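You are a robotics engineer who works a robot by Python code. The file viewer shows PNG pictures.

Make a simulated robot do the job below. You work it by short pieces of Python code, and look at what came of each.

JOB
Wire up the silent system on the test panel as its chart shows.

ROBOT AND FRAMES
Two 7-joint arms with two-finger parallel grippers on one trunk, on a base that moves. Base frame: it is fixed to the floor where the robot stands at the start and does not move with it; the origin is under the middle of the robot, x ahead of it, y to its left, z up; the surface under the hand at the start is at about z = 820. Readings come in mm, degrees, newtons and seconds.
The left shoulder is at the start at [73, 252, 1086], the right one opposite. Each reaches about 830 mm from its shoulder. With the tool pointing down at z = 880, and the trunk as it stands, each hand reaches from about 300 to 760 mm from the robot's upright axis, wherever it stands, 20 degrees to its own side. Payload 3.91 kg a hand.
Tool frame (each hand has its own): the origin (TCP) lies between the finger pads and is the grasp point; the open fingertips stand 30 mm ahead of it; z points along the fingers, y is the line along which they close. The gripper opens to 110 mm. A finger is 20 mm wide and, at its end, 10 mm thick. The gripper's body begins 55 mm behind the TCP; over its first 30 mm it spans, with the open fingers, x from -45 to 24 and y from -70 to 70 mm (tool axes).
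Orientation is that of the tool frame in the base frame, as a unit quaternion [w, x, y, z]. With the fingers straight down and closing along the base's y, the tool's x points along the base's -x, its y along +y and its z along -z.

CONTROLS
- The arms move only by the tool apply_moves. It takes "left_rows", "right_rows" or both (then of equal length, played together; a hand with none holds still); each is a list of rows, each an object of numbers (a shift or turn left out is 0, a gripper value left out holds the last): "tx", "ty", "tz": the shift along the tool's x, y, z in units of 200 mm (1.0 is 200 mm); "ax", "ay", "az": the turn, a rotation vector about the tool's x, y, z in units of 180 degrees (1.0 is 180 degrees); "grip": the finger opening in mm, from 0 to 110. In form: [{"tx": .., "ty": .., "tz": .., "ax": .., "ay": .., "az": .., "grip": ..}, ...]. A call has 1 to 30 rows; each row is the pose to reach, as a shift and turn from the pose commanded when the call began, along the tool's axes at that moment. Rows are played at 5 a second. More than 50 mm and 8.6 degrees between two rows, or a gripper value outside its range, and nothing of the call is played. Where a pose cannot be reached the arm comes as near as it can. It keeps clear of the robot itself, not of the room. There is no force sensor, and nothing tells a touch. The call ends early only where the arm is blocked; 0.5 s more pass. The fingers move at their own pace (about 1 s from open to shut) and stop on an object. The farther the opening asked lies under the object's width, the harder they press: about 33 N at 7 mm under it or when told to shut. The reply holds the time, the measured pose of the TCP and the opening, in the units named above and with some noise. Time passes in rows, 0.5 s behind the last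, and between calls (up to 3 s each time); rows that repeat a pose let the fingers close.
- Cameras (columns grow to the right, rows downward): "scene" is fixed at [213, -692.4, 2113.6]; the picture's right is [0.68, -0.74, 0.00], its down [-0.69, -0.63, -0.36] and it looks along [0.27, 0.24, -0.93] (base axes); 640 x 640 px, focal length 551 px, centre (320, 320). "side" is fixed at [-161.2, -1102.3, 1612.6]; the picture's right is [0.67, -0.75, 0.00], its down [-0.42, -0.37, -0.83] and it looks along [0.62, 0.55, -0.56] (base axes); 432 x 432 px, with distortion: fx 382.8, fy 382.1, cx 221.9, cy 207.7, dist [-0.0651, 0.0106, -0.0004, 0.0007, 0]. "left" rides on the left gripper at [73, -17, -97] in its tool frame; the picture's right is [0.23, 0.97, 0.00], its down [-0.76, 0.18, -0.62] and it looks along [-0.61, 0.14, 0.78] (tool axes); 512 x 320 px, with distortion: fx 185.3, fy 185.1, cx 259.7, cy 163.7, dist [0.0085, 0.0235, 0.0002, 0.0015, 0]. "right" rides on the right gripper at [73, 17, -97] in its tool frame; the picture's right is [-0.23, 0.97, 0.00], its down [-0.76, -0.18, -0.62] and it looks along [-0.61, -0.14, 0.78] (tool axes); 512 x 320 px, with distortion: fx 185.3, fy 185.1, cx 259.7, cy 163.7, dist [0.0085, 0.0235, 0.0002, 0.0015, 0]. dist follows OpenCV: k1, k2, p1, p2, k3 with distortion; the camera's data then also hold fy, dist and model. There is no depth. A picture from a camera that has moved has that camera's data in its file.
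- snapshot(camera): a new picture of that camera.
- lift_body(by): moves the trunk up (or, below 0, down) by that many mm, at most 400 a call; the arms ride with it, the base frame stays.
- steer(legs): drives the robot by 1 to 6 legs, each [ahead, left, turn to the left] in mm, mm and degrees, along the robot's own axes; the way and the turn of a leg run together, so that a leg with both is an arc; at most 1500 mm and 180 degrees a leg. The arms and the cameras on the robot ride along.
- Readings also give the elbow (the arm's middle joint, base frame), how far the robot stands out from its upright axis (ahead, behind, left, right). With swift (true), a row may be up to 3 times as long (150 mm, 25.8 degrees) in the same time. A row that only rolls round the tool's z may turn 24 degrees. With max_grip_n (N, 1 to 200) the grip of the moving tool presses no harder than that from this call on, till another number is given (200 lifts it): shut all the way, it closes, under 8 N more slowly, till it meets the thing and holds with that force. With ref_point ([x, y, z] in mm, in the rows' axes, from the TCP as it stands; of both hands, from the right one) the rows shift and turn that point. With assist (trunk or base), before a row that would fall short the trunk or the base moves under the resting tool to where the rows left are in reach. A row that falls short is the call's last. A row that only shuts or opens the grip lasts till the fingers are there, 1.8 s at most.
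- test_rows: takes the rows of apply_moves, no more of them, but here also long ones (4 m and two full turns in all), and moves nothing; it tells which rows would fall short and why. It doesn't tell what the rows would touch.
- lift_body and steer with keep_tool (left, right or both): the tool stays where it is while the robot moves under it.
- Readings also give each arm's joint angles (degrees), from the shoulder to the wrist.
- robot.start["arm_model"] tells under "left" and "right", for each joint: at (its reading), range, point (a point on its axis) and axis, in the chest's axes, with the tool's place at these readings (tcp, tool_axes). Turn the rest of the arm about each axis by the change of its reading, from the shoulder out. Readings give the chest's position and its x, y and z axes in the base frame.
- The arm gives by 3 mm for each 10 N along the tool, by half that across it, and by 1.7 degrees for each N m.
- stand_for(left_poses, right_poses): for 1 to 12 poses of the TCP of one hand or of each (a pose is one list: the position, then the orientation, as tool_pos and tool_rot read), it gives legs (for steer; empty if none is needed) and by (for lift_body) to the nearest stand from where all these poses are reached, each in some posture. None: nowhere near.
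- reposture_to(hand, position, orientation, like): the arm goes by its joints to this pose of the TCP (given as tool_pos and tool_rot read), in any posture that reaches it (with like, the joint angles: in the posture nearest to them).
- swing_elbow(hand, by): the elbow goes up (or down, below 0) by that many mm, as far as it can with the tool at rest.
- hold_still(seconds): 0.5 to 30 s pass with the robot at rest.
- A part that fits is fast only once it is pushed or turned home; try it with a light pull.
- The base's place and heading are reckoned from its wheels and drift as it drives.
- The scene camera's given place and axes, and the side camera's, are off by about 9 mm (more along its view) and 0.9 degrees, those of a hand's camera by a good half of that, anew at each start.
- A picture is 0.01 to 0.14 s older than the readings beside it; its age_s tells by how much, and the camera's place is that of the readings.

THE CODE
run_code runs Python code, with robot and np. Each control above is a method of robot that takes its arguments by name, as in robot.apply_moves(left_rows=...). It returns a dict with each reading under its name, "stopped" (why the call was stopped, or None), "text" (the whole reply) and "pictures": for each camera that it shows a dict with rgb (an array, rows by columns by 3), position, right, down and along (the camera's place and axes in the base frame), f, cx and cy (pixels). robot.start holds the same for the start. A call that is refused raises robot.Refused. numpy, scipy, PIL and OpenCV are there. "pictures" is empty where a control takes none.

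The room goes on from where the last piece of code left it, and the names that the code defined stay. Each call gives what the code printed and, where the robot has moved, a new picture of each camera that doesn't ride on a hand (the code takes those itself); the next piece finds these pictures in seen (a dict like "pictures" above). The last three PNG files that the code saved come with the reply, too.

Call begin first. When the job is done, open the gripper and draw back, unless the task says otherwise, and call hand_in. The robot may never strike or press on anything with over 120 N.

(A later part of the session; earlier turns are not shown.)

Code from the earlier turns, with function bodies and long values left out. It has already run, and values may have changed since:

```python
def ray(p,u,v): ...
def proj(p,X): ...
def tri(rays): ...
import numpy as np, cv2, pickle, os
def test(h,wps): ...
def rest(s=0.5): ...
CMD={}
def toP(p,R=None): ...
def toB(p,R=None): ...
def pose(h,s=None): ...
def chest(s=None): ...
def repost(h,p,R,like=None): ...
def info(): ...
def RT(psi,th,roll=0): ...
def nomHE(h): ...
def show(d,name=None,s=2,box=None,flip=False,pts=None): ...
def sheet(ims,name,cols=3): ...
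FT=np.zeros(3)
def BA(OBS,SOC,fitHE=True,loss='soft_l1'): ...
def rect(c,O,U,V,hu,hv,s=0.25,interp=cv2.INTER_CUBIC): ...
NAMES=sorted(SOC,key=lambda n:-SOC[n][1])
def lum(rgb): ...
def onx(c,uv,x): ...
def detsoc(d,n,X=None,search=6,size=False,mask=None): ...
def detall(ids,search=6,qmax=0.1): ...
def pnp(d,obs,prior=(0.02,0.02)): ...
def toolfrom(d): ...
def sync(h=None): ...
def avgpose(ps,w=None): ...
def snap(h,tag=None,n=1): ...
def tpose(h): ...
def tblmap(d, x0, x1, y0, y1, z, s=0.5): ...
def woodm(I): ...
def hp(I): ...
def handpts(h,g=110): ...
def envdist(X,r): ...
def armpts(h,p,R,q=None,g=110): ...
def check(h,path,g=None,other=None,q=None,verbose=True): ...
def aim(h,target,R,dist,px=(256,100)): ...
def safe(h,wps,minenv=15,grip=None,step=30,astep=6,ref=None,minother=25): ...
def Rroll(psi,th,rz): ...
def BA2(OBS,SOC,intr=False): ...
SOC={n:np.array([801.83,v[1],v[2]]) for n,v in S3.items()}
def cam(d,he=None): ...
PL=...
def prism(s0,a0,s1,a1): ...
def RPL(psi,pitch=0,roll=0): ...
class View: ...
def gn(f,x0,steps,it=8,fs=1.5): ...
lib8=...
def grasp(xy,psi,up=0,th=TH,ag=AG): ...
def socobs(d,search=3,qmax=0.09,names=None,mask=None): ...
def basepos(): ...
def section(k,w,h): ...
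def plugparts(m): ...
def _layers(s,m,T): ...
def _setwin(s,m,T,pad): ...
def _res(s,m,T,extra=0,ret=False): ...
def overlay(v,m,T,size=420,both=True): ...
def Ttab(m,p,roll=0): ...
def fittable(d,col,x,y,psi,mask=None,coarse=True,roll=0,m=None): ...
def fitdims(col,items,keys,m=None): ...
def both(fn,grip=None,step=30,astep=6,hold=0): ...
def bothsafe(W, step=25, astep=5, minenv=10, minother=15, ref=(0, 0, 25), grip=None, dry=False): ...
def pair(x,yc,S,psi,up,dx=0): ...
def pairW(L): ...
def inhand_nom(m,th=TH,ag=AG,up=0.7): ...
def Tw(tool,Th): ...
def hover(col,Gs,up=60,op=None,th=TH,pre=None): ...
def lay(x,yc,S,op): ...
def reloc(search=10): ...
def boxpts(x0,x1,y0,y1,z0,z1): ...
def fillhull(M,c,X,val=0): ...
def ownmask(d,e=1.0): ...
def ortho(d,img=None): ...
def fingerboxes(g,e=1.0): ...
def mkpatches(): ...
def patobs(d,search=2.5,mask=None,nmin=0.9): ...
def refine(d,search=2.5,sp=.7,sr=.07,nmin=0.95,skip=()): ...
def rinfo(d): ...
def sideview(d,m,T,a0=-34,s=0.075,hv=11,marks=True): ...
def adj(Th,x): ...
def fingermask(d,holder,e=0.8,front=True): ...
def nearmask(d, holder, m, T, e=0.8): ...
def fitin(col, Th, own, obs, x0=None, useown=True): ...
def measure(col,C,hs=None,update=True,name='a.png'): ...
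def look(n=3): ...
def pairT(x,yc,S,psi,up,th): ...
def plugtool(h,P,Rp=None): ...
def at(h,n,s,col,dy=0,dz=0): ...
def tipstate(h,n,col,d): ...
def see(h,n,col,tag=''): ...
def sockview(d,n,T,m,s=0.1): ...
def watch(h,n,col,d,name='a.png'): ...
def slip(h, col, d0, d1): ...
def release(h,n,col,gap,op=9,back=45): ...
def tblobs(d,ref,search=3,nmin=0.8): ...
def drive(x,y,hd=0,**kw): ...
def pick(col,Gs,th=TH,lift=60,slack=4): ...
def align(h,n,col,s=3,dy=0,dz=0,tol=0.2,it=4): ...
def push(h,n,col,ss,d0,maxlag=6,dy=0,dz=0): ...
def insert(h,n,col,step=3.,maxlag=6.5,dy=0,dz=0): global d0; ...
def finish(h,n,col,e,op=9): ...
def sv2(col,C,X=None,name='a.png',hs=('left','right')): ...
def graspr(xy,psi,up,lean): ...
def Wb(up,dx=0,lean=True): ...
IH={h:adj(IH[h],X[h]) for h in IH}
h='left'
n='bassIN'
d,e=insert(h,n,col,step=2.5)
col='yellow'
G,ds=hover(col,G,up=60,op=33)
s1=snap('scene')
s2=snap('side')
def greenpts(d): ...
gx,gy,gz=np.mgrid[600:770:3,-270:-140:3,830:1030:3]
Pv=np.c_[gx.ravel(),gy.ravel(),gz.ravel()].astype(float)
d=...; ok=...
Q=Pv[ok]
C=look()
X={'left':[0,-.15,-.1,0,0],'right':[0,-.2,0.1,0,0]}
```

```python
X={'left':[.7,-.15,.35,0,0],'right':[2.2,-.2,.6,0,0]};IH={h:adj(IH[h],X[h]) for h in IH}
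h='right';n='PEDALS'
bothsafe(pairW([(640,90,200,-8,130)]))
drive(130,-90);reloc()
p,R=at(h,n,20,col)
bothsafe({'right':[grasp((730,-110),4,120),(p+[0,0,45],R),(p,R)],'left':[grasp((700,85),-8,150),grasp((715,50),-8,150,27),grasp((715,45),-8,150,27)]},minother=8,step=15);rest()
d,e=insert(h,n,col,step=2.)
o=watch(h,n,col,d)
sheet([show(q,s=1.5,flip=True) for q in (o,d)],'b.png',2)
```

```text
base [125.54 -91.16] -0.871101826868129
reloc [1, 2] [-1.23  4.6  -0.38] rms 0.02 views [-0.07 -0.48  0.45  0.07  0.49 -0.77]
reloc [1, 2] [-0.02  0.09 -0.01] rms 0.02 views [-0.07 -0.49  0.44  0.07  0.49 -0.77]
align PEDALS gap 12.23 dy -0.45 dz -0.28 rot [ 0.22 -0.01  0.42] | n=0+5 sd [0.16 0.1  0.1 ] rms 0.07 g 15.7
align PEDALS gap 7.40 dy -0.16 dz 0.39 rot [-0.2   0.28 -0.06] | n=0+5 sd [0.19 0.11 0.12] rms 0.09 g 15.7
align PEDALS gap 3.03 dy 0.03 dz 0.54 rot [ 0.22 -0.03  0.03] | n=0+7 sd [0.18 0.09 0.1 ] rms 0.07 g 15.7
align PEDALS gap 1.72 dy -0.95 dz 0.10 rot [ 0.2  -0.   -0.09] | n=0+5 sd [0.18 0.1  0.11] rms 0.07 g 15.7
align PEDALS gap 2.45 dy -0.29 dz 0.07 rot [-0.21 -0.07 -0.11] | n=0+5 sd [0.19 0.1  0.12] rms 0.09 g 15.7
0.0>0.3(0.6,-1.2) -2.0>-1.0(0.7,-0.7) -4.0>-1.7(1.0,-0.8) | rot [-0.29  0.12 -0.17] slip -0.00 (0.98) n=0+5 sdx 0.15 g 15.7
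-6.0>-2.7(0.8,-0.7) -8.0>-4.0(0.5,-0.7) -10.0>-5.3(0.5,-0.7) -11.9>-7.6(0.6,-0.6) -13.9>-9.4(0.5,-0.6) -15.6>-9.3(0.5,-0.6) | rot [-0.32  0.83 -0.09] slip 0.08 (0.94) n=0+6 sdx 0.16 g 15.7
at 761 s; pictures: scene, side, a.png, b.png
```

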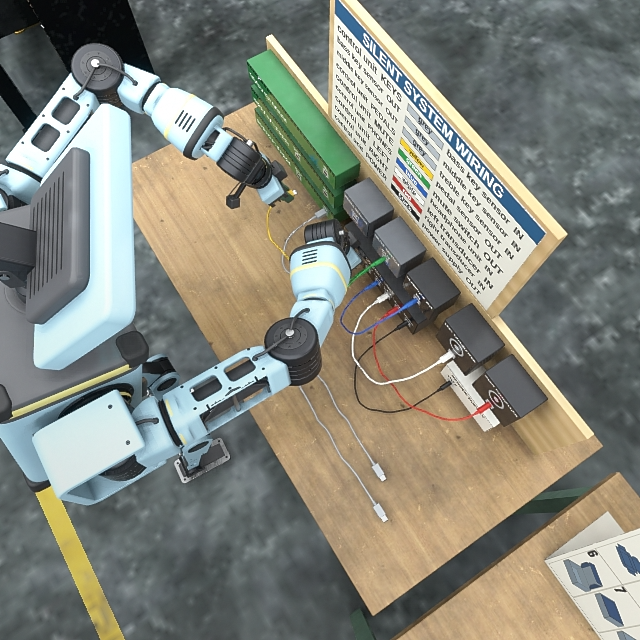

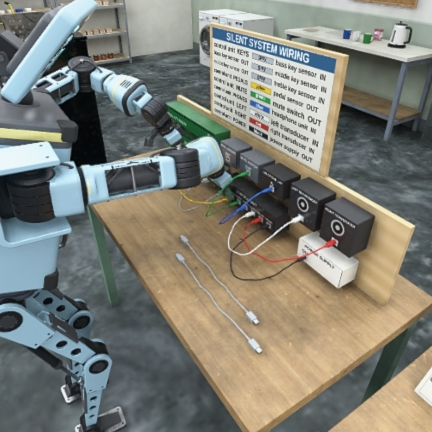

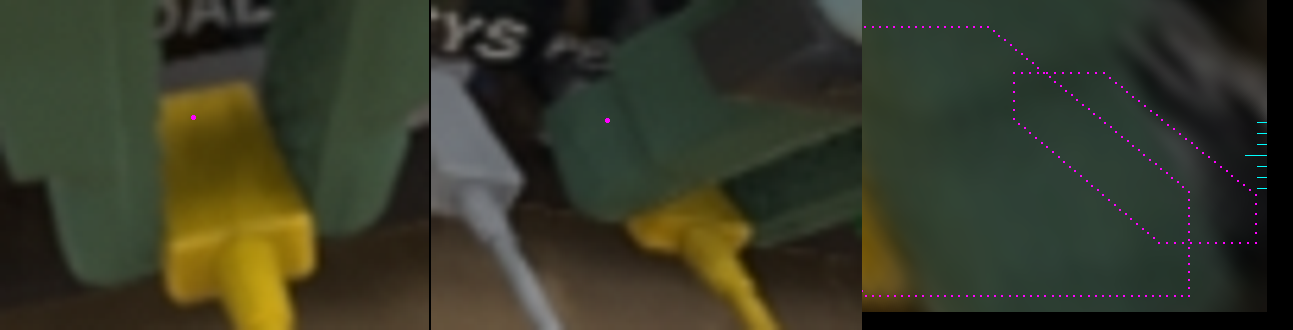

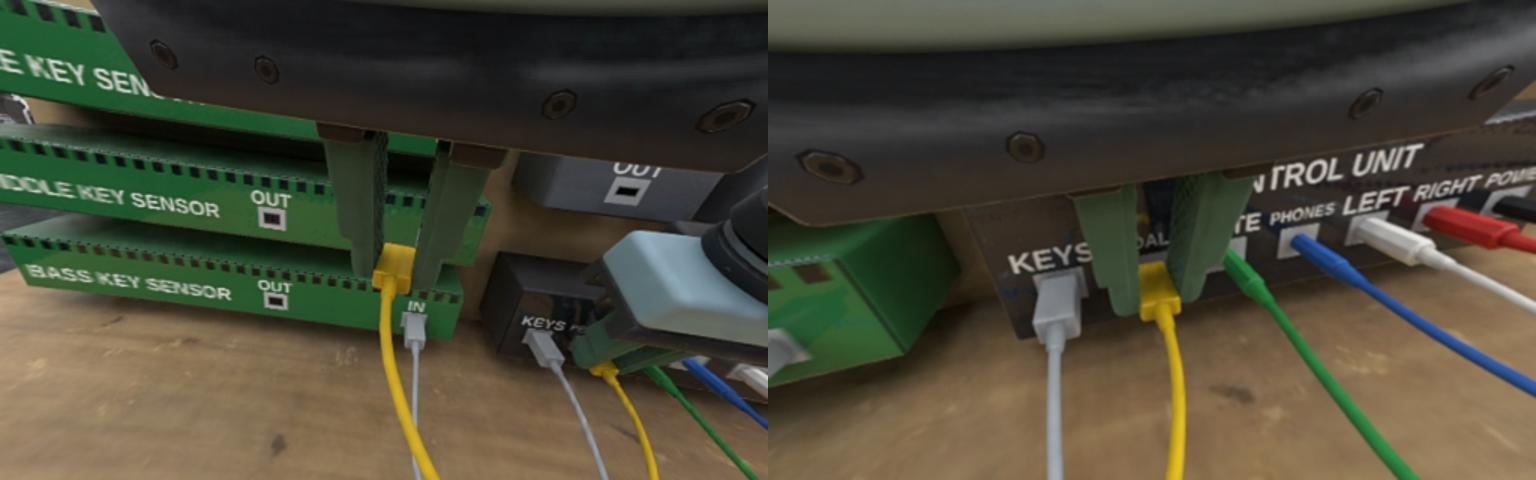

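```python
PL['yellow']['tl']=9.0;e=e+[-.6,0,0]
finish(h,n,col,e,op=8)
h='left';n='pedal'
bothsafe({'right':[grasp((745,-143),0,245,25),grasp((700,-320),10,260,25)]},minother=3)
src=lib8[lib8.index('def reloc'):lib8.index('def basepos')].replace('def reloc(search=10,ds=None)','def reloc1(search=10,ds=None,qmax=0.09,nmin=.93)')
src=src.replace('ob=[socobs(d,search) for d in ds]',"ob=[[(SOC[a[1]],a[2:4]) for a in socobs(d,search,qmax,[n for n in SOC if n not in FILLED])]+[a[:2] for a in patobs(d,min(search,4),None,nmin)] for d in ds]")
src=src.replace("[SOC[a[1]] for a in o])-np.array([a[2:4] for a in o])).ravel()/.08","[a[0] for a in o])-np.array([a[1] for a in o])).ravel()/.12").replace("np.sqrt((s.fun[:2*n]**2).mean())*.08","np.median(np.abs(s.fun[:2*n]))*.18")
src=src.replace("    print('reloc',","    for d in ds:d['tool']=d['tool0']=(Q@d['tool0'][0]+t,Q@d['tool0'][1])\n    print('reloc',")
exec(src)
bothsafe({'left':[grasp((715,-30),0,185)]});rest();reloc(5)
bothsafe({'left':[at(h,n,35,col)]});rest()
d,e=insert(h,n,col,step=2.)
o=watch(h,n,col,d)
sheet([show(q,s=1.5,flip=True) for q in (d,o)],'b.png',2)
```

```text
-9.9>-9.9(0.5,-0.5) -8.1>-9.8(0.5,-0.4) | rot [-0.22 -0.33 -0.03] slip 0.08 (0.93) n=0+6 sdx 0.16 g 15.7
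reloc [43, 30] [ 0.04 -4.88  0.36] rms 0.07 views [ 0.19 -0.25  0.3  -0.19  0.25 -0.07]
reloc [43, 34] [ 0.03 -0.08  0.01] rms 0.08 views [ 0.17 -0.24  0.3  -0.17  0.24 -0.03]
align pedal gap 12.17 dy 0.30 dz -0.01 rot [-0.03  0.1   0.08] | n=2+27 sd [0.04 0.07 0.03] rms 0.06 g 15.7
align pedal gap 6.87 dy 0.58 dz -0.23 rot [-0.03  0.09  0.04] | n=2+28 sd [0.04 0.06 0.03] rms 0.06 g 15.7
align pedal gap 3.13 dy -0.81 dz -0.24 rot [-0.03  0.09  0.05] | n=2+27 sd [0.04 0.06 0.03] rms 0.05 g 15.7
align pedal gap 2.51 dy 0.30 dz -0.19 rot [-0.03  0.09  0.08] | n=2+26 sd [0.04 0.06 0.03] rms 0.06 g 15.7
0.0>0.5(0.3,-0.2) -2.0>-1.2(-0.2,0.1) -4.0>-2.3(-0.1,0.1) | rot [-0.02  0.31  0.11] slip -0.00 (0.98) n=2+23 sdx 0.04 g 15.7
-6.0>-3.7(-0.2,0.1) -8.0>-4.0(-0.2,0.1) -10.0>-5.1(-0.2,0.1) -12.5>-8.6(-0.3,0.1) -14.5>-9.0(-0.3,0.1) -16.2>-9.1(-0.3,0.1) | rot [0.39 0.73 0.  ] slip -0.10 (0.96) n=2+20 sdx 0.04 g 15.7
at 788 s; pictures: scene, side, a.png, b.png
```

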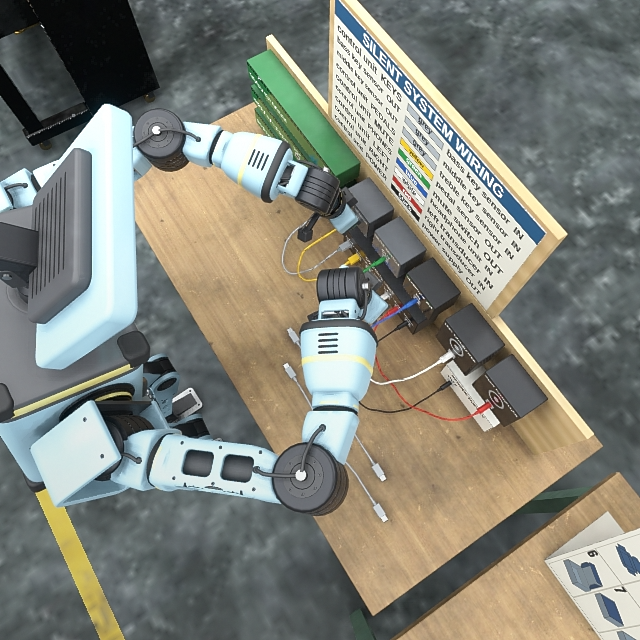

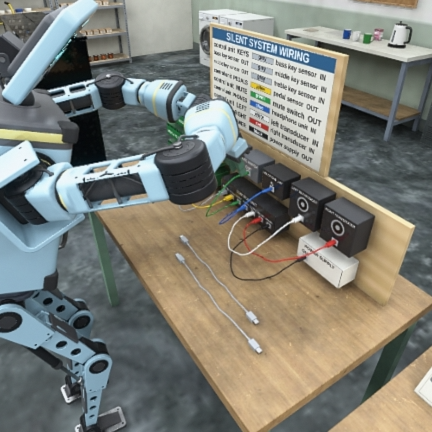

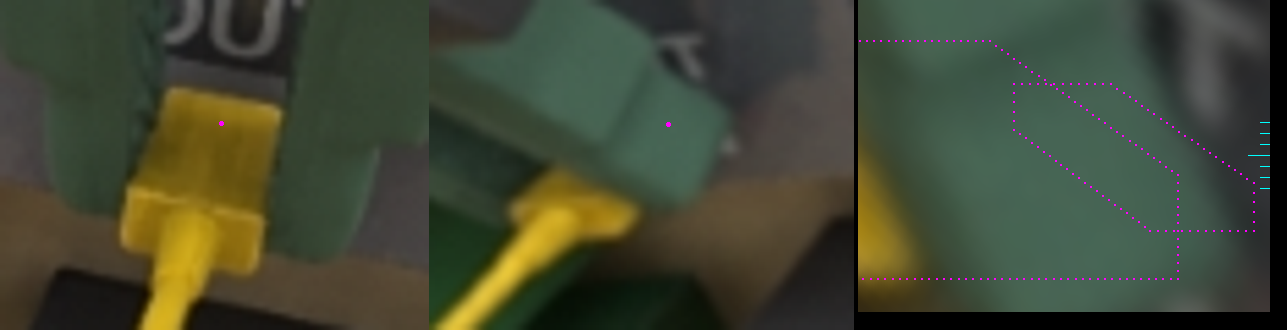

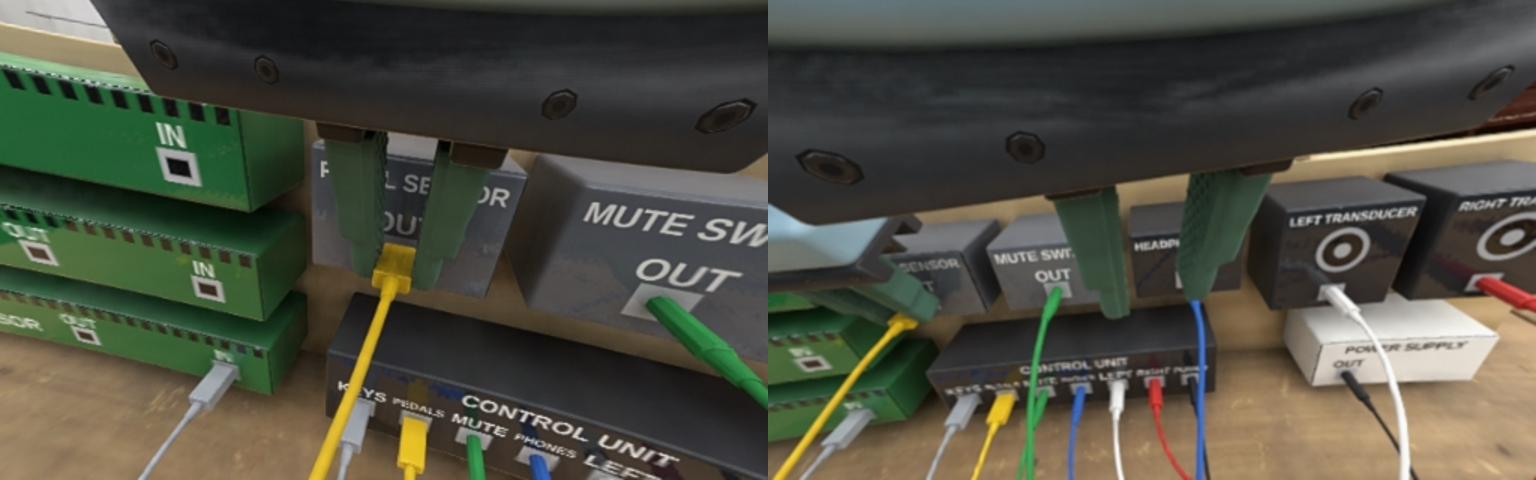

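```python
finish(h,n,col,e)
bothsafe({'left':[grasp((700,-100),0,260,25),grasp((570,-60),20,260,25)],'right':[grasp((640,-350),0,260,25),grasp((570,-400),-20,260,25)]})
for nm,a,b in [('green',(323.5,304),(206.5,212)),('blue',(341.5,322),(220,224)),('white',(351.5,345),(228,244))]: print(nm,*tri([ray(cam(s1),*a),ray(cam(s2),*b)]))
drive(10,-480);reloc()
col='grey';G={'left':(504,-298,90),'right':(504,-667,-90)}
G,ds=hover(col,G,up=60,op=32)
sheet([show(q,s=1.5,flip=True) for q in ds.values()],'b.png',2)
```

```text
-9.1>-9.1(-0.3,0.1) -7.3>-9.0(-0.3,0.1) | rot [ 0.08 -0.31 -0.04] slip -0.13 (0.93) n=2+21 sdx 0.04 g 15.7
green [ 651.58 -214.71  895.5 ] [np.float64(0.04620553768566561), np.float64(0.04620553768592681)]
blue [ 667.83 -270.53  874.26] [np.float64(0.6877933194778919), np.float64(0.6877933194781194)]
white [ 666.45 -320.2   824.91] [np.float64(0.7875539445229028), np.float64(0.7875539445230878)]
base [  10.35 -491.17] -0.6978115203352093
reloc: too few 2
reloc: too few 2
left 503 [ 499.61 -298.13   90.64] moved [-4.39 -0.13  0.64] rms 8.5
right 504 [ 498.43 -670.86  -90.32] moved [-5.57 -3.86 -0.32] rms 7.5
at 806 s; pictures: scene, side, a.png, b.png
```

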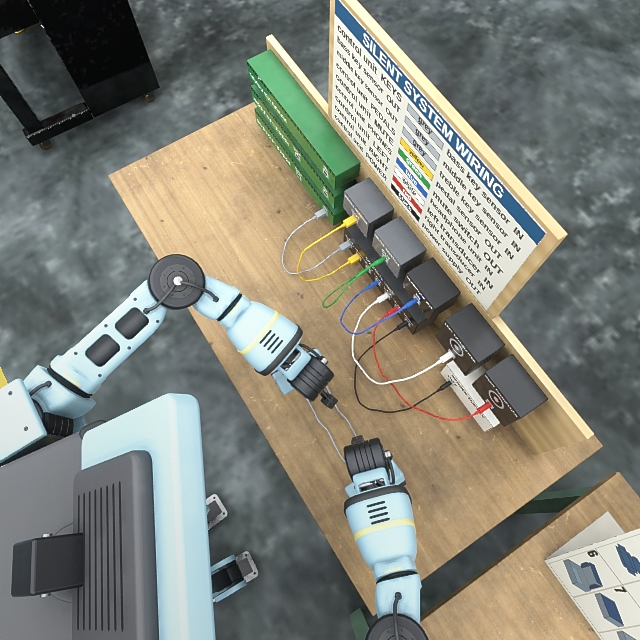

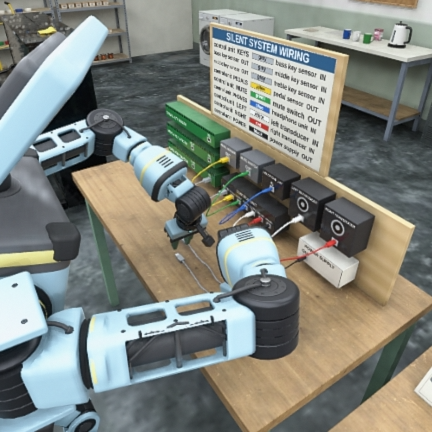

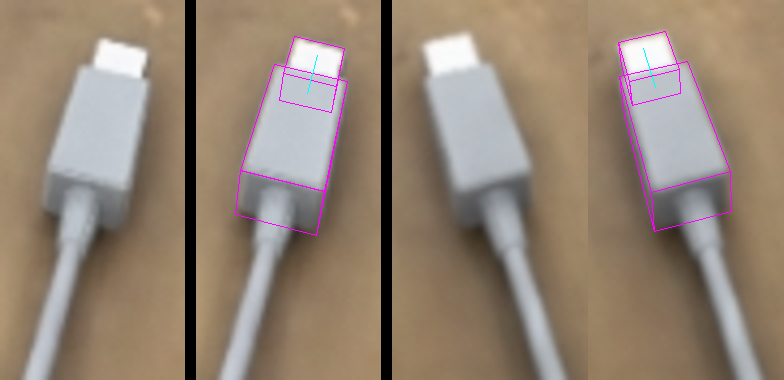

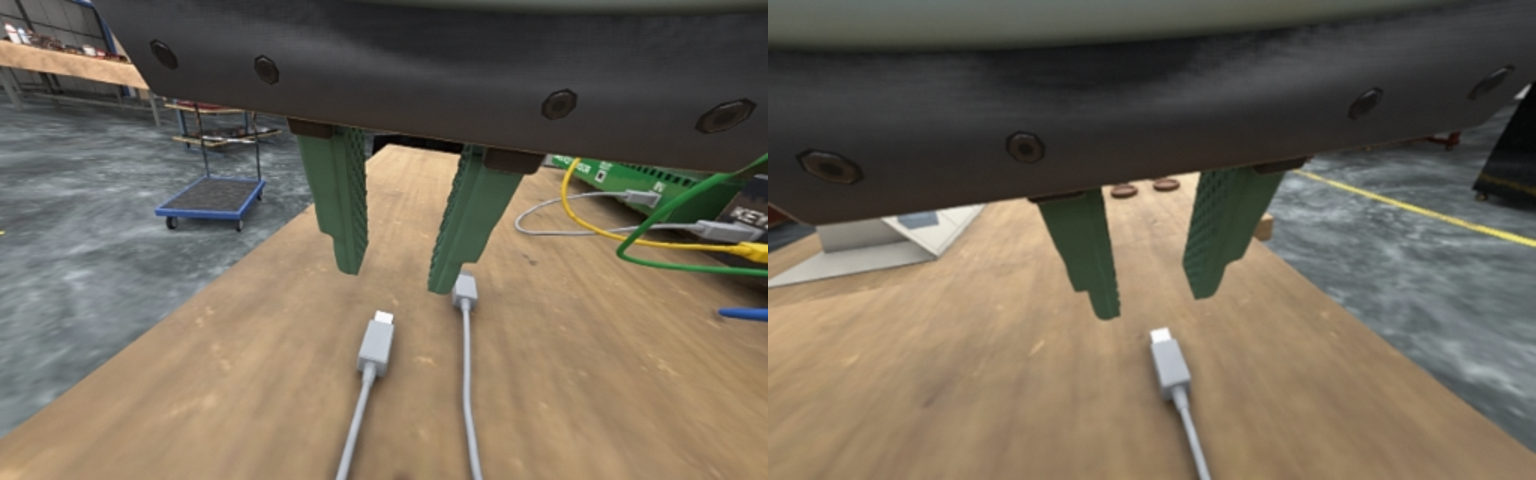

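```python
pick(col,G,lift=60)
bothsafe(pairW([(490,-484,352,65,100),(480,-484,305,30,140),(480,-484,220,0,170)]))
drive(10,90);drive(130,90);reloc()
bothsafe(pairT(660,150,170,-28,95,31));rest(0.5)
C=look();X={'left':[0,-.3,.2,0,0],'right':[0,-.2,0.3,0,0]};sv2(col,C,X,'c.png')
```

```text
grip {'left': 14.9, 'right': 14.8} slip on lift [array([6.88, 0.67]), array([5.44, 0.52])]
base [  9.65 102.9 ] -0.5978115203352097
base [132.24  86.99] -0.3978115203352104
reloc [11, 13] [ 1.74 -1.68  0.07] rms 0.05 views [ 0.26 -0.16  0.25 -0.26  0.16  0.35]
reloc [11, 13] [ 0.    0.03 -0.  ] rms 0.05 views [ 0.26 -0.16  0.25 -0.26  0.16  0.35]
left#515 n=1+7 corr [ 0.16  0.19 -0.18] sd [0.22 0.16 0.17] rms 0.03
right#516 n=0+5 corr [-0.39 -0.4   0.21] sd [0.18 0.29 0.18] rms 0.03
at 827 s; pictures: scene, side, b.png, c.png
```

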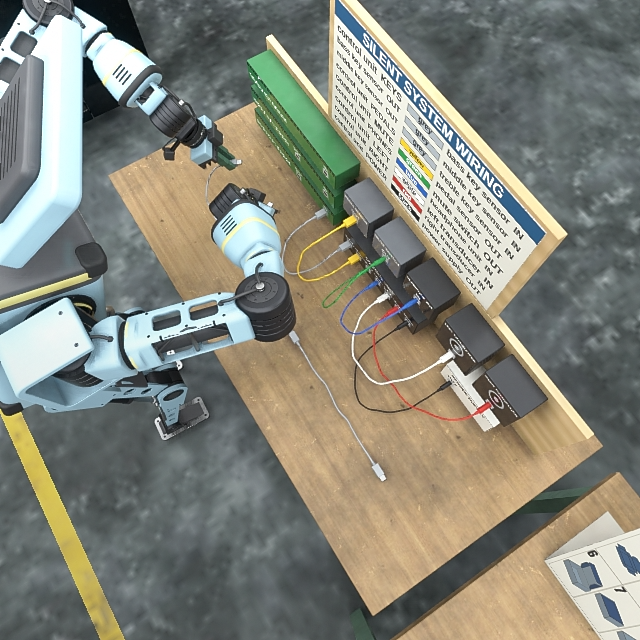

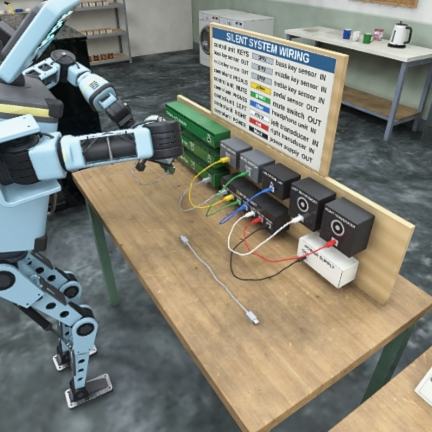

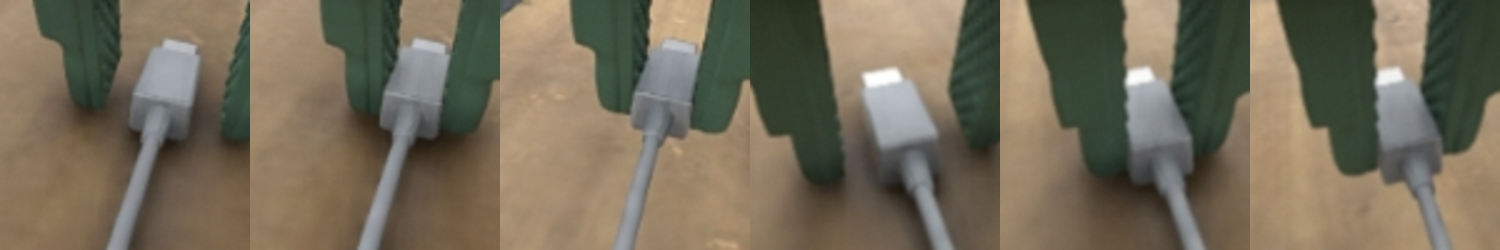

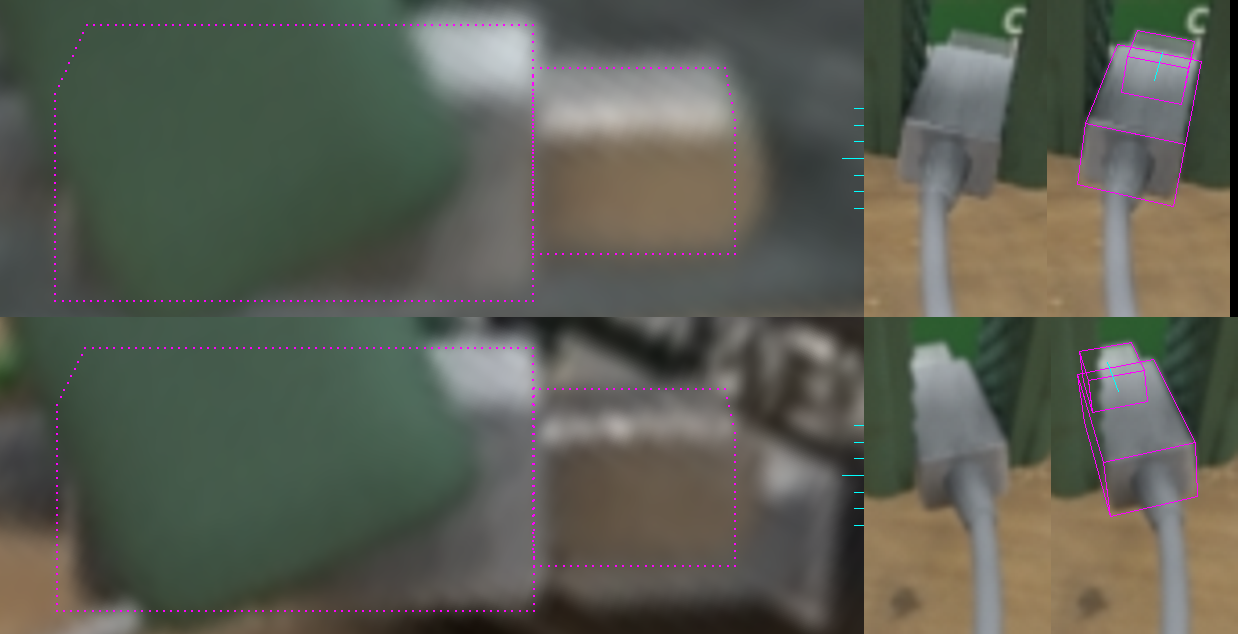

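```python
X={'left':[.4,-.1,.4,0,0],'right':[.9,-.35,.35,0,0]};IH={h:adj(IH[h],X[h]) for h in IH}
h='left';n='bassOUT'
bothsafe({'left':[grasp((690,210),-10,95),at(h,n,35,col)],'right':[grasp((680,20),10,170),grasp((710,-22),5,200,27)]},minother=8);rest()
d,e=insert(h,n,col,step=2.5)
o=watch(h,n,col,d)
```

```text
align bassOUT gap 13.60 dy 0.60 dz 1.06 rot [-0.1   0.21  0.11] | n=0+9 sd [0.07 0.1  0.06] rms 0.04 g 14.9
align bassOUT gap 6.76 dy -0.19 dz 0.35 rot [-0.01 -0.21 -0.2 ] | n=0+9 sd [0.07 0.09 0.06] rms 0.03 g 14.9
align bassOUT gap 3.32 dy -0.68 dz -0.05 rot [-0.02 -0.21 -0.21] | n=0+9 sd [0.06 0.09 0.06] rms 0.03 g 14.9
align bassOUT gap 3.26 dy -0.36 dz 0.17 rot [ 0.   -0.21 -0.19] | n=0+9 sd [0.06 0.09 0.06] rms 0.04 g 14.9
0.0>-0.3(-0.6,0.2) -2.0>-2.1(-0.3,0.2) -4.0>-4.3(-0.3,0.1) | rot [0.16 0.05 0.18] slip -0.00 (0.96) n=0+8 sdx 0.06 g 14.9
-6.5>-5.3(-0.2,0.2) -9.0>-6.5(-0.3,0.2) -11.5>-7.3(-0.4,0.2) -14.0>-11.7(-0.2,-0.1) -15.3>-11.5(-0.3,0.1) -17.3>-11.7(-0.2,-0.0) -19.0>-11.6(-0.3,-0.0) | rot [0.35 0.9  0.27] slip -0.00 (0.94) n=0+8 sdx 0.27 g 14.9
at 844 s; pictures: scene, side, a.png
```

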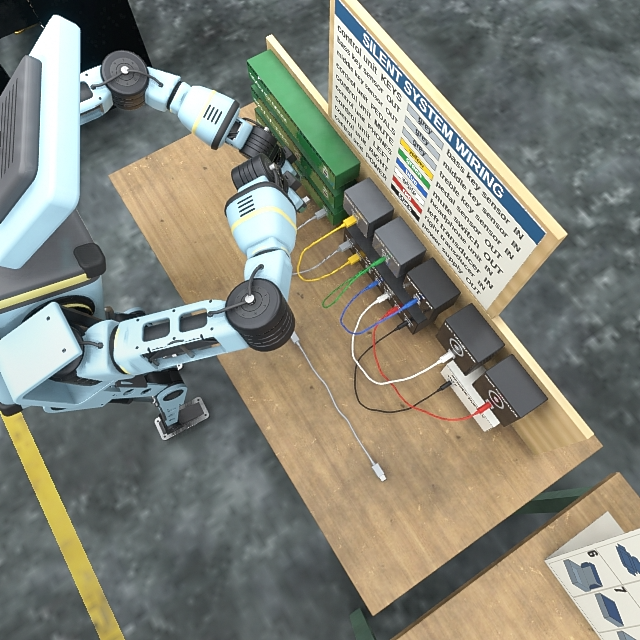

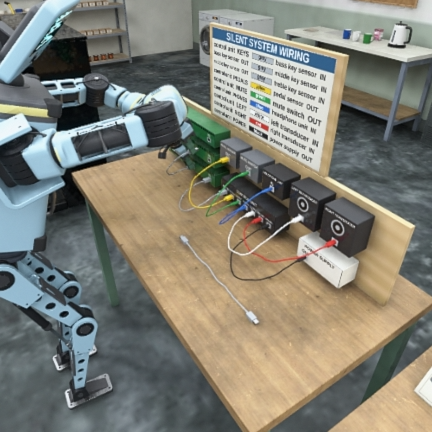

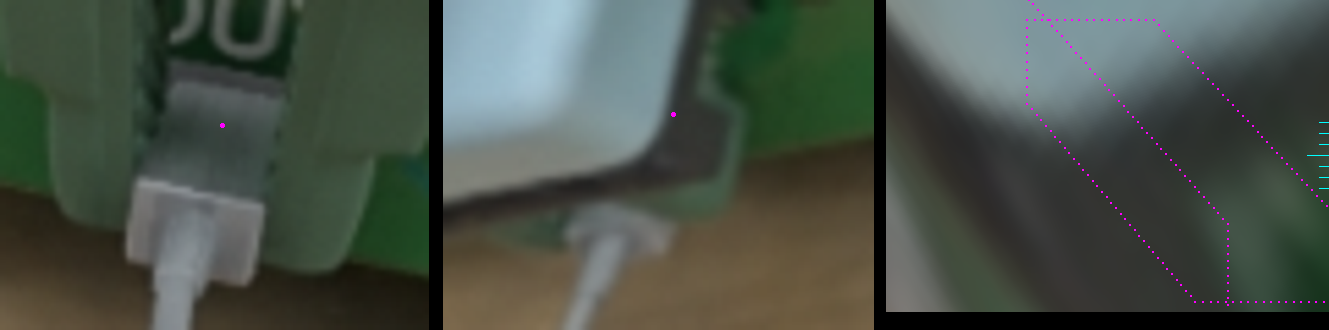

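```python
finish(h,n,col,e)
h='right';n='midIN'
bothsafe({'left':[grasp((745,185),-3,115,25),grasp((700,250),-20,170,27)]},minother=3)
bothsafe({'right':[at(h,n,35,col)]});rest()
d,e=insert(h,n,col,step=2.5)
o=watch(h,n,col,d)
sheet([show(q,s=1.5,flip=True) for q in (o,d)],'b.png',2)
```

```text
-11.6>-11.5(-0.3,0.1) -9.8>-11.6(-0.3,0.1) | rot [0.13 0.13 0.05] slip -0.00 (0.93) n=0+8 sdx 0.26 g 14.9
align midIN gap 12.02 dy 0.69 dz 0.31 rot [-0.26 -0.    0.07] | n=1+11 sd [0.1  0.13 0.06] rms 0.08 g 14.7
align midIN gap 7.67 dy 0.16 dz 0.21 rot [ 0.14 -0.26  0.02] | n=1+13 sd [0.08 0.12 0.05] rms 0.07 g 14.7
align midIN gap 3.51 dy -0.39 dz 0.12 rot [0.09 0.25 0.11] | n=1+9 sd [0.09 0.12 0.07] rms 0.07 g 14.7
0.0>0.3(-0.5,-0.0) -2.0>-2.0(-0.3,-0.8) -4.0>-2.7(-0.3,-0.7) | rot [0.08 0.61 0.02] slip -0.00 (0.96) n=1+8 sdx 0.10 g 14.7
-6.5>-5.5(0.1,-0.8) -9.0>-7.0(0.1,-0.8) -11.5>-8.0(0.1,-0.8) -14.0>-11.1(0.1,-0.7) -15.3>-12.0(0.0,-0.7) -17.3>-12.1(-0.0,-0.8) -19.0>-12.1(0.0,-0.8) | rot [-0.04  1.36 -0.06] slip 0.23 (0.97) n=0+6 sdx 0.15 g 14.7
at 869 s; pictures: scene, side, a.png, b.png
```

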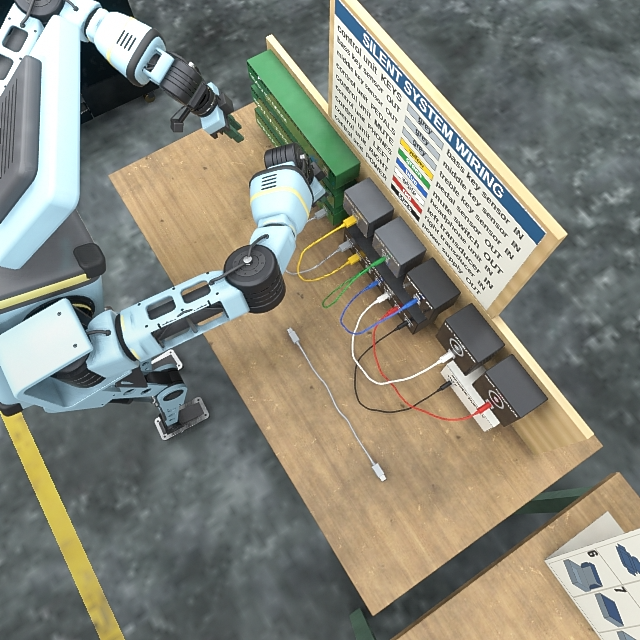

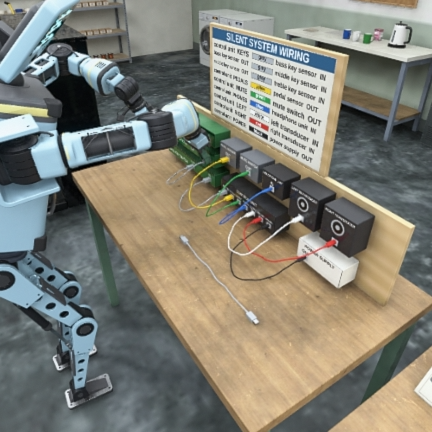

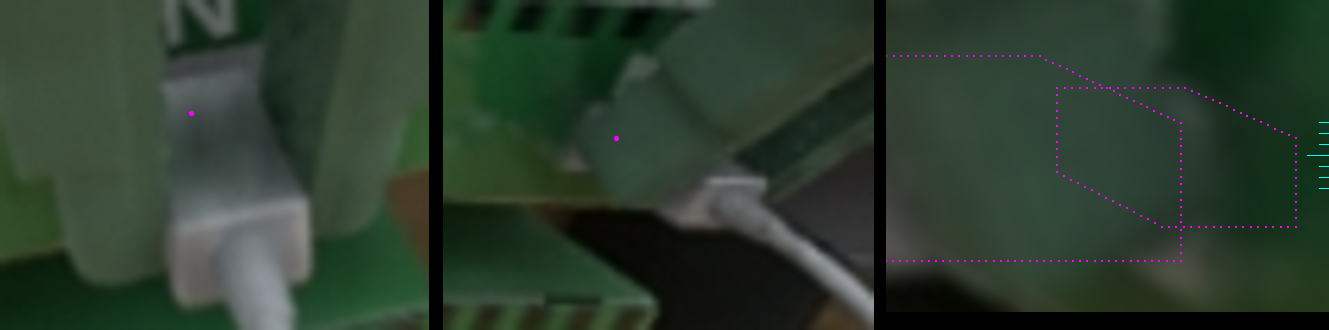

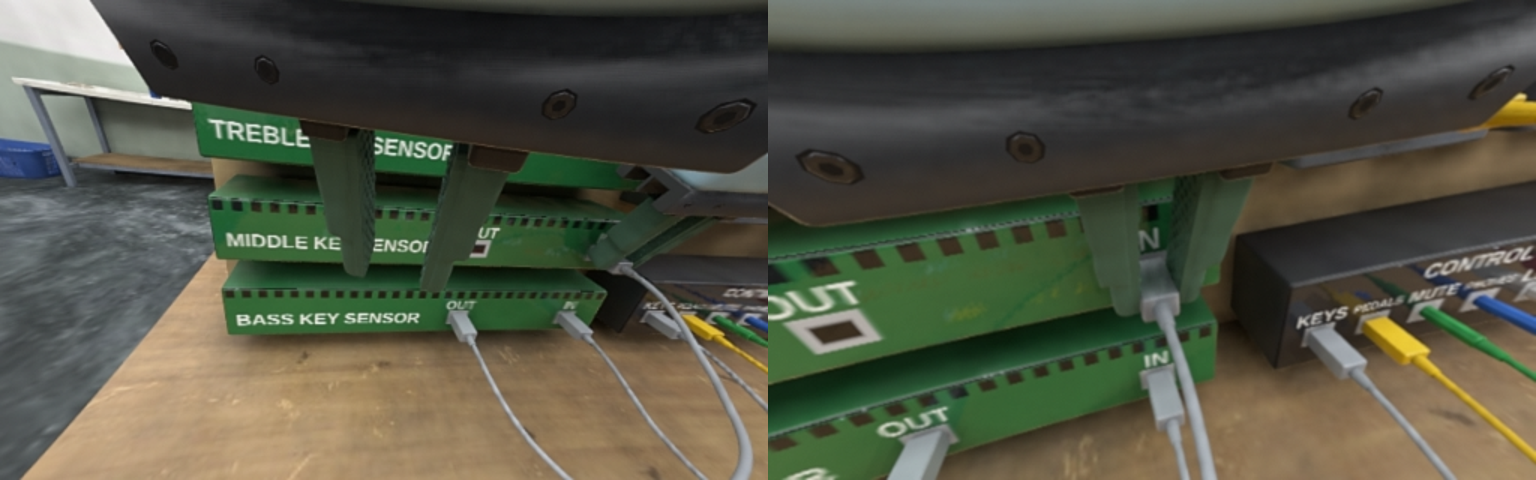

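```python
finish(h,n,col,e)
bothsafe({'left':[grasp((640,255),0,230,25),grasp((550,260),20,230,25)],'right':[grasp((690,0),0,240,25),grasp((550,-80),-20,240,25)]})
drive(30,90);drive(30,-410)
G={'left':(559,-221,88),'right':(549,-601,-92)}
pre={'left':grasp((520,-225),88,150),'right':grasp((520,-598),-92,150)}
G,ds=hover(col,G,up=60,op=32,pre=pre)
sheet([show(q,s=1.5,flip=True) for q in ds.values()],'b.png',2)
```

```text
-12.1>-12.2(0.1,-0.7) -10.3>-12.5(0.4,-0.8) | rot [0.02 0.22 0.01] slip 0.26 (0.97) n=0+1 sdx 0.65 g 14.7
base [30.14 92.16] -0.5260010405150197
base [  31.47 -409.97] -0.6260010405150194
left 550 [ 556.37 -227.29   88.95] moved [-2.63 -6.29  0.95] rms 8.4
right 551 [ 546.96 -599.85  -91.41] moved [-2.04  1.15  0.59] rms 8.2
at 891 s; pictures: scene, side, a.png, b.png
```

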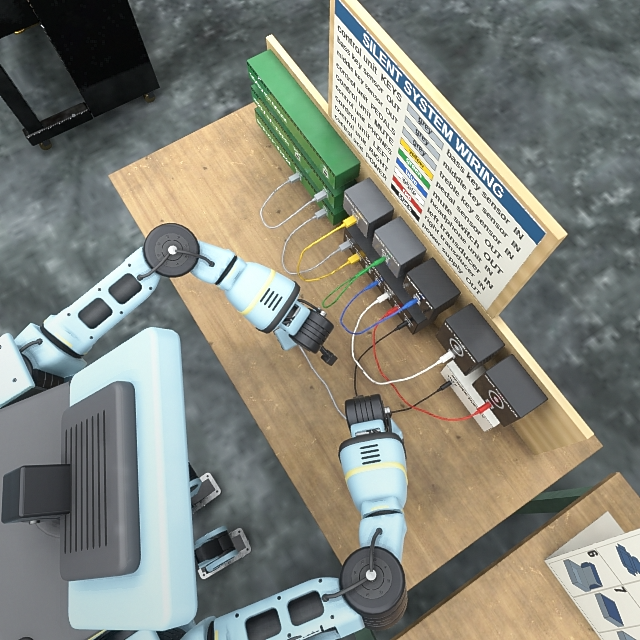

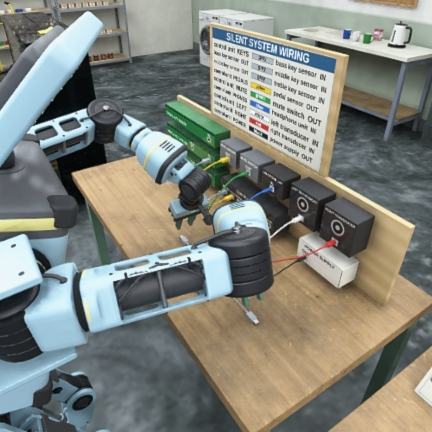

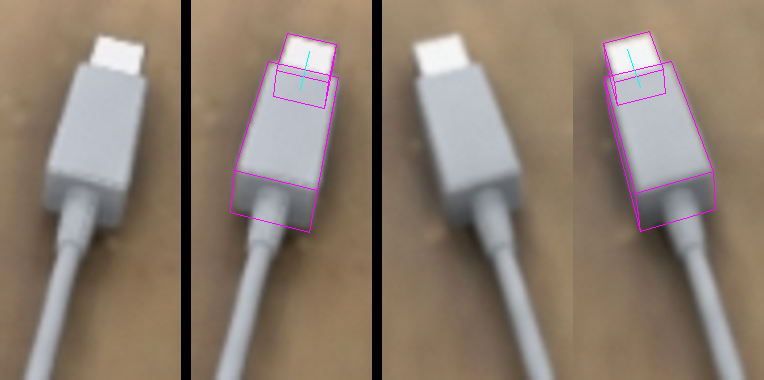

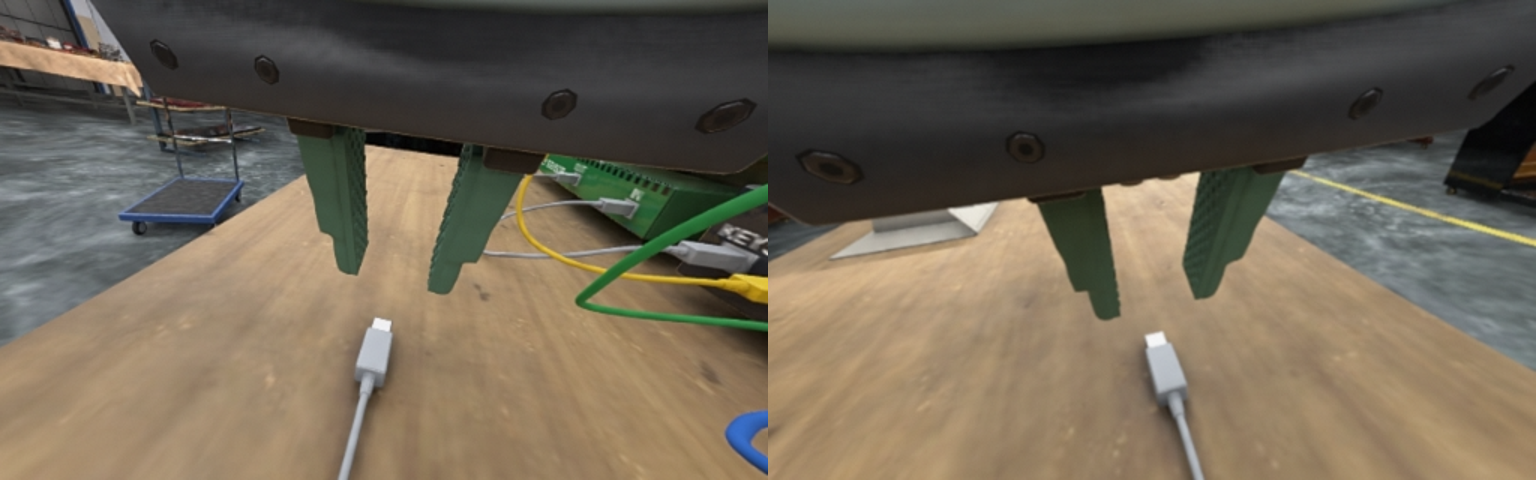

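```python
pick(col,G,lift=50)
bothsafe(pairW([(510,-413,365,88,70),(490,-413,352,65,110),(490,-413,305,30,170),(490,-413,220,0,220)]))
drive(20,80);drive(130,80);reloc()
bothsafe(pairT(660,110,170,-28,195,28));rest(0.5)
C=look();X={'left':[0,-.1,.4,0,0],'right':[0,-.3,0.5,0,0]};sv2(col,C,X,'c.png')
```

```text
grip {'left': 15.0, 'right': 14.6} slip on lift [array([6.91, 0.67]), array([5.29, 0.5 ])]
base [15.06 90.07] -0.32600104051502043
base [126.47  82.48] -0.4260010405150201
reloc: too few 2
reloc: too few 1
left#562 n=0+0 corr None sd None rms -1.00
right#563 n=0+0 corr None sd None rms -1.00
at 912 s; pictures: scene, side, b.png, c.png
```

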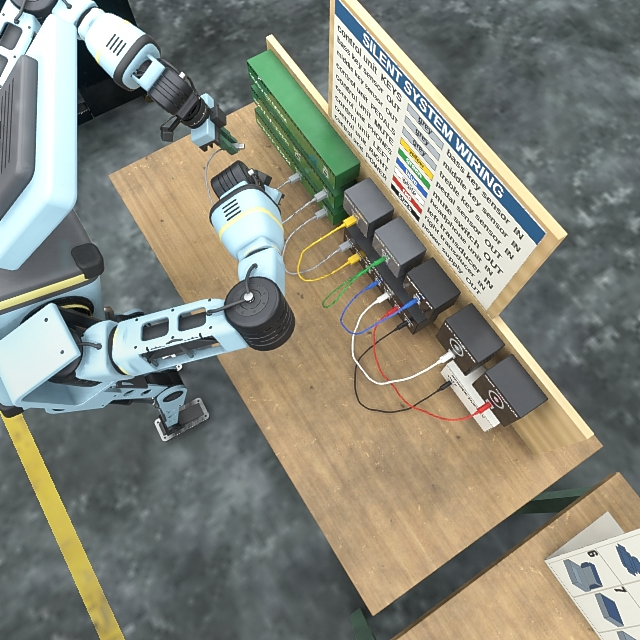

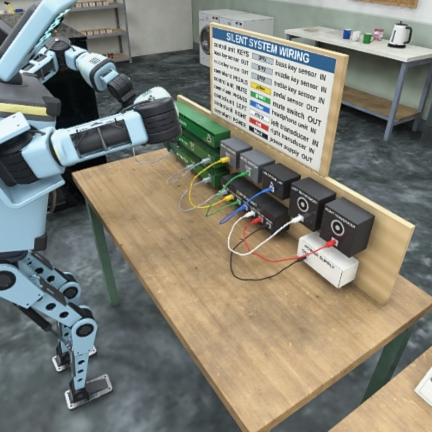

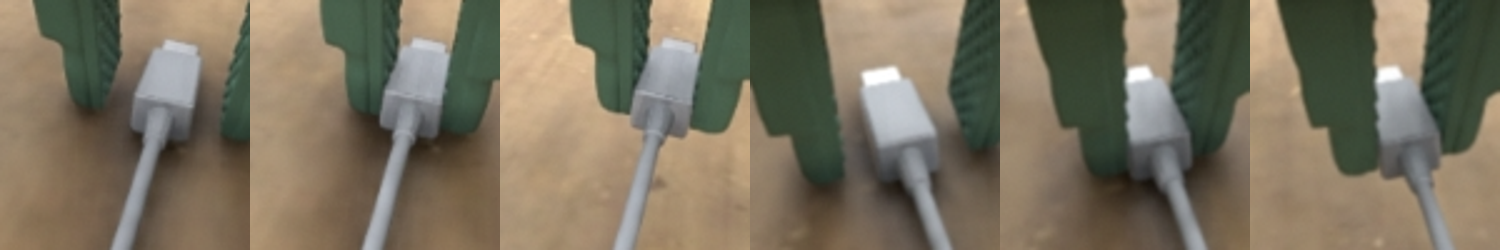

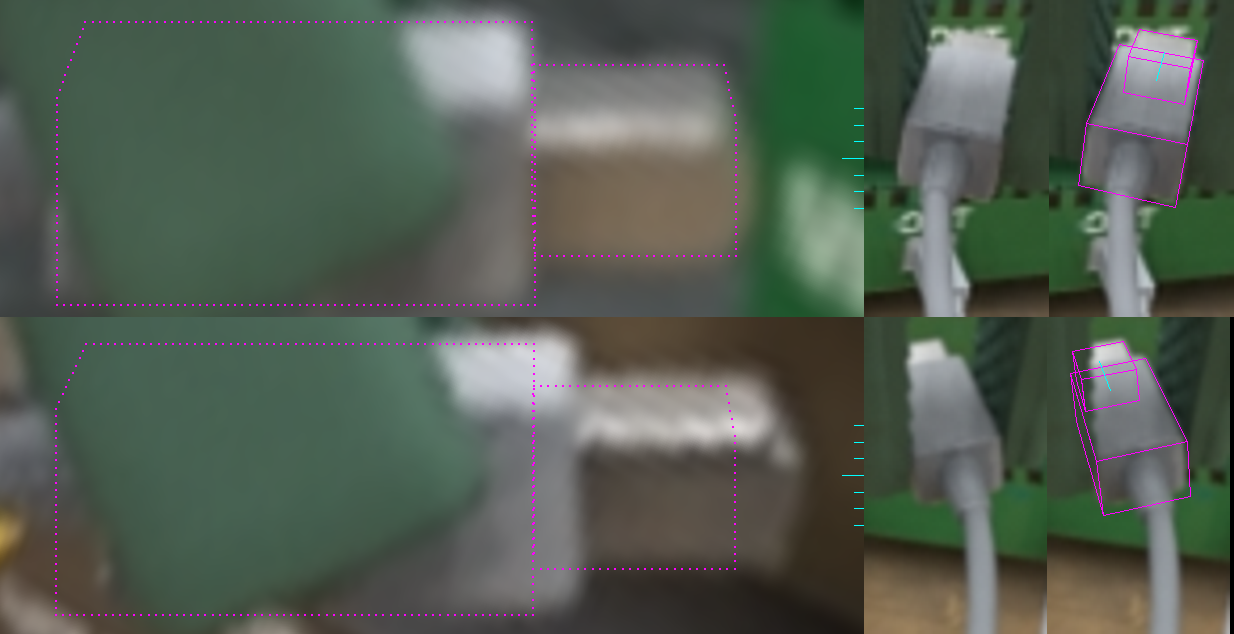

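```python
sheet([show(q,s=1.5,flip=True,pts=proj(cam(q),[SOC[n] for n in NAMES[:9]])) for q in C.values()],'b.png',2)
for q in C.values():
    for n in ['midOUT','trebleIN']:
        r=detsoc(q,n,search=14)
        if r: print(q['h'],n,r['X']-SOC[n],round(r['q'],3),r['ncc'])
```

```text
left trebleIN [ 0.   -8.34 -0.47] 0.05 0.9564296
at 912 s; pictures: b.png
```

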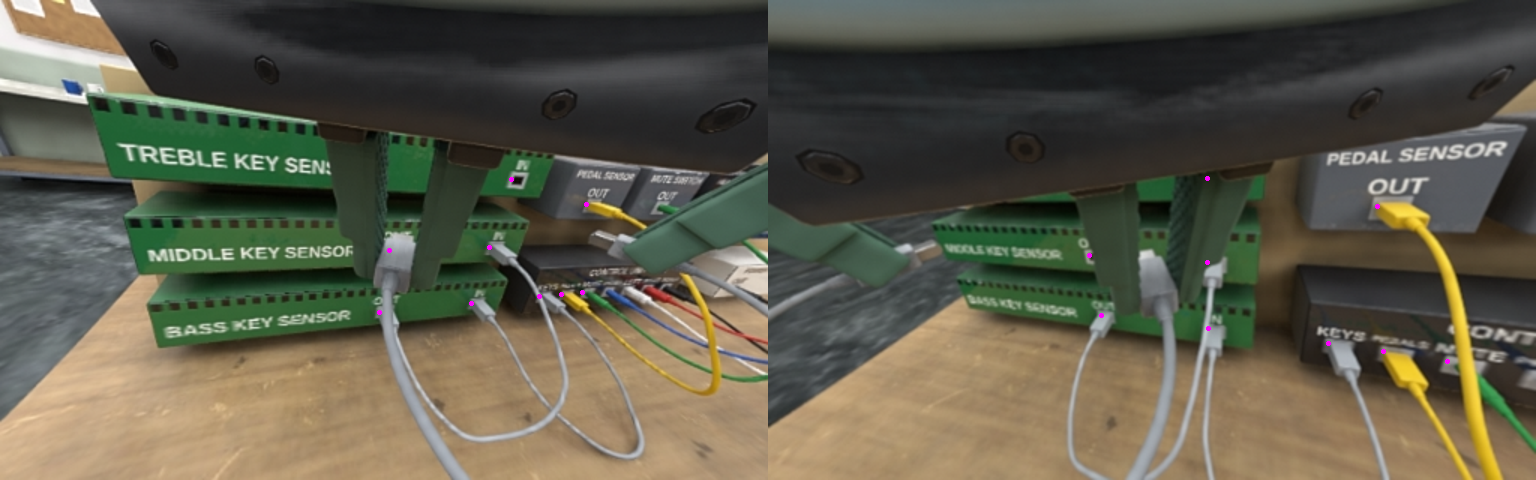

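```python
def shiftframe(v):
    global FT
    v=np.array(v,float);FT=FT+v
    for k in CMD:CMD[k]=(CMD[k][0]+v,CMD[k][1])
shiftframe([0,7.5,0]);reloc(5)
C=look();sv2(col,C,X,'c.png')
```

```text
reloc [27, 8] [ 1.59 -4.89  0.34] rms 0.05 views [-0.25  0.13 -0.04  0.25 -0.13  0.33]
reloc [29, 11] [ 0.    0.16 -0.01] rms 0.06 views [-0.26  0.11 -0.06  0.26 -0.11  0.35]
left#566 n=1+19 corr [-0.29  0.06 -0.06] sd [0.12 0.14 0.12] rms 0.06
right#567 n=0+6 corr [ 0.25 -0.12  0.42] sd [0.34 0.2  0.22] rms 0.04
at 912 s; pictures: c.png
```

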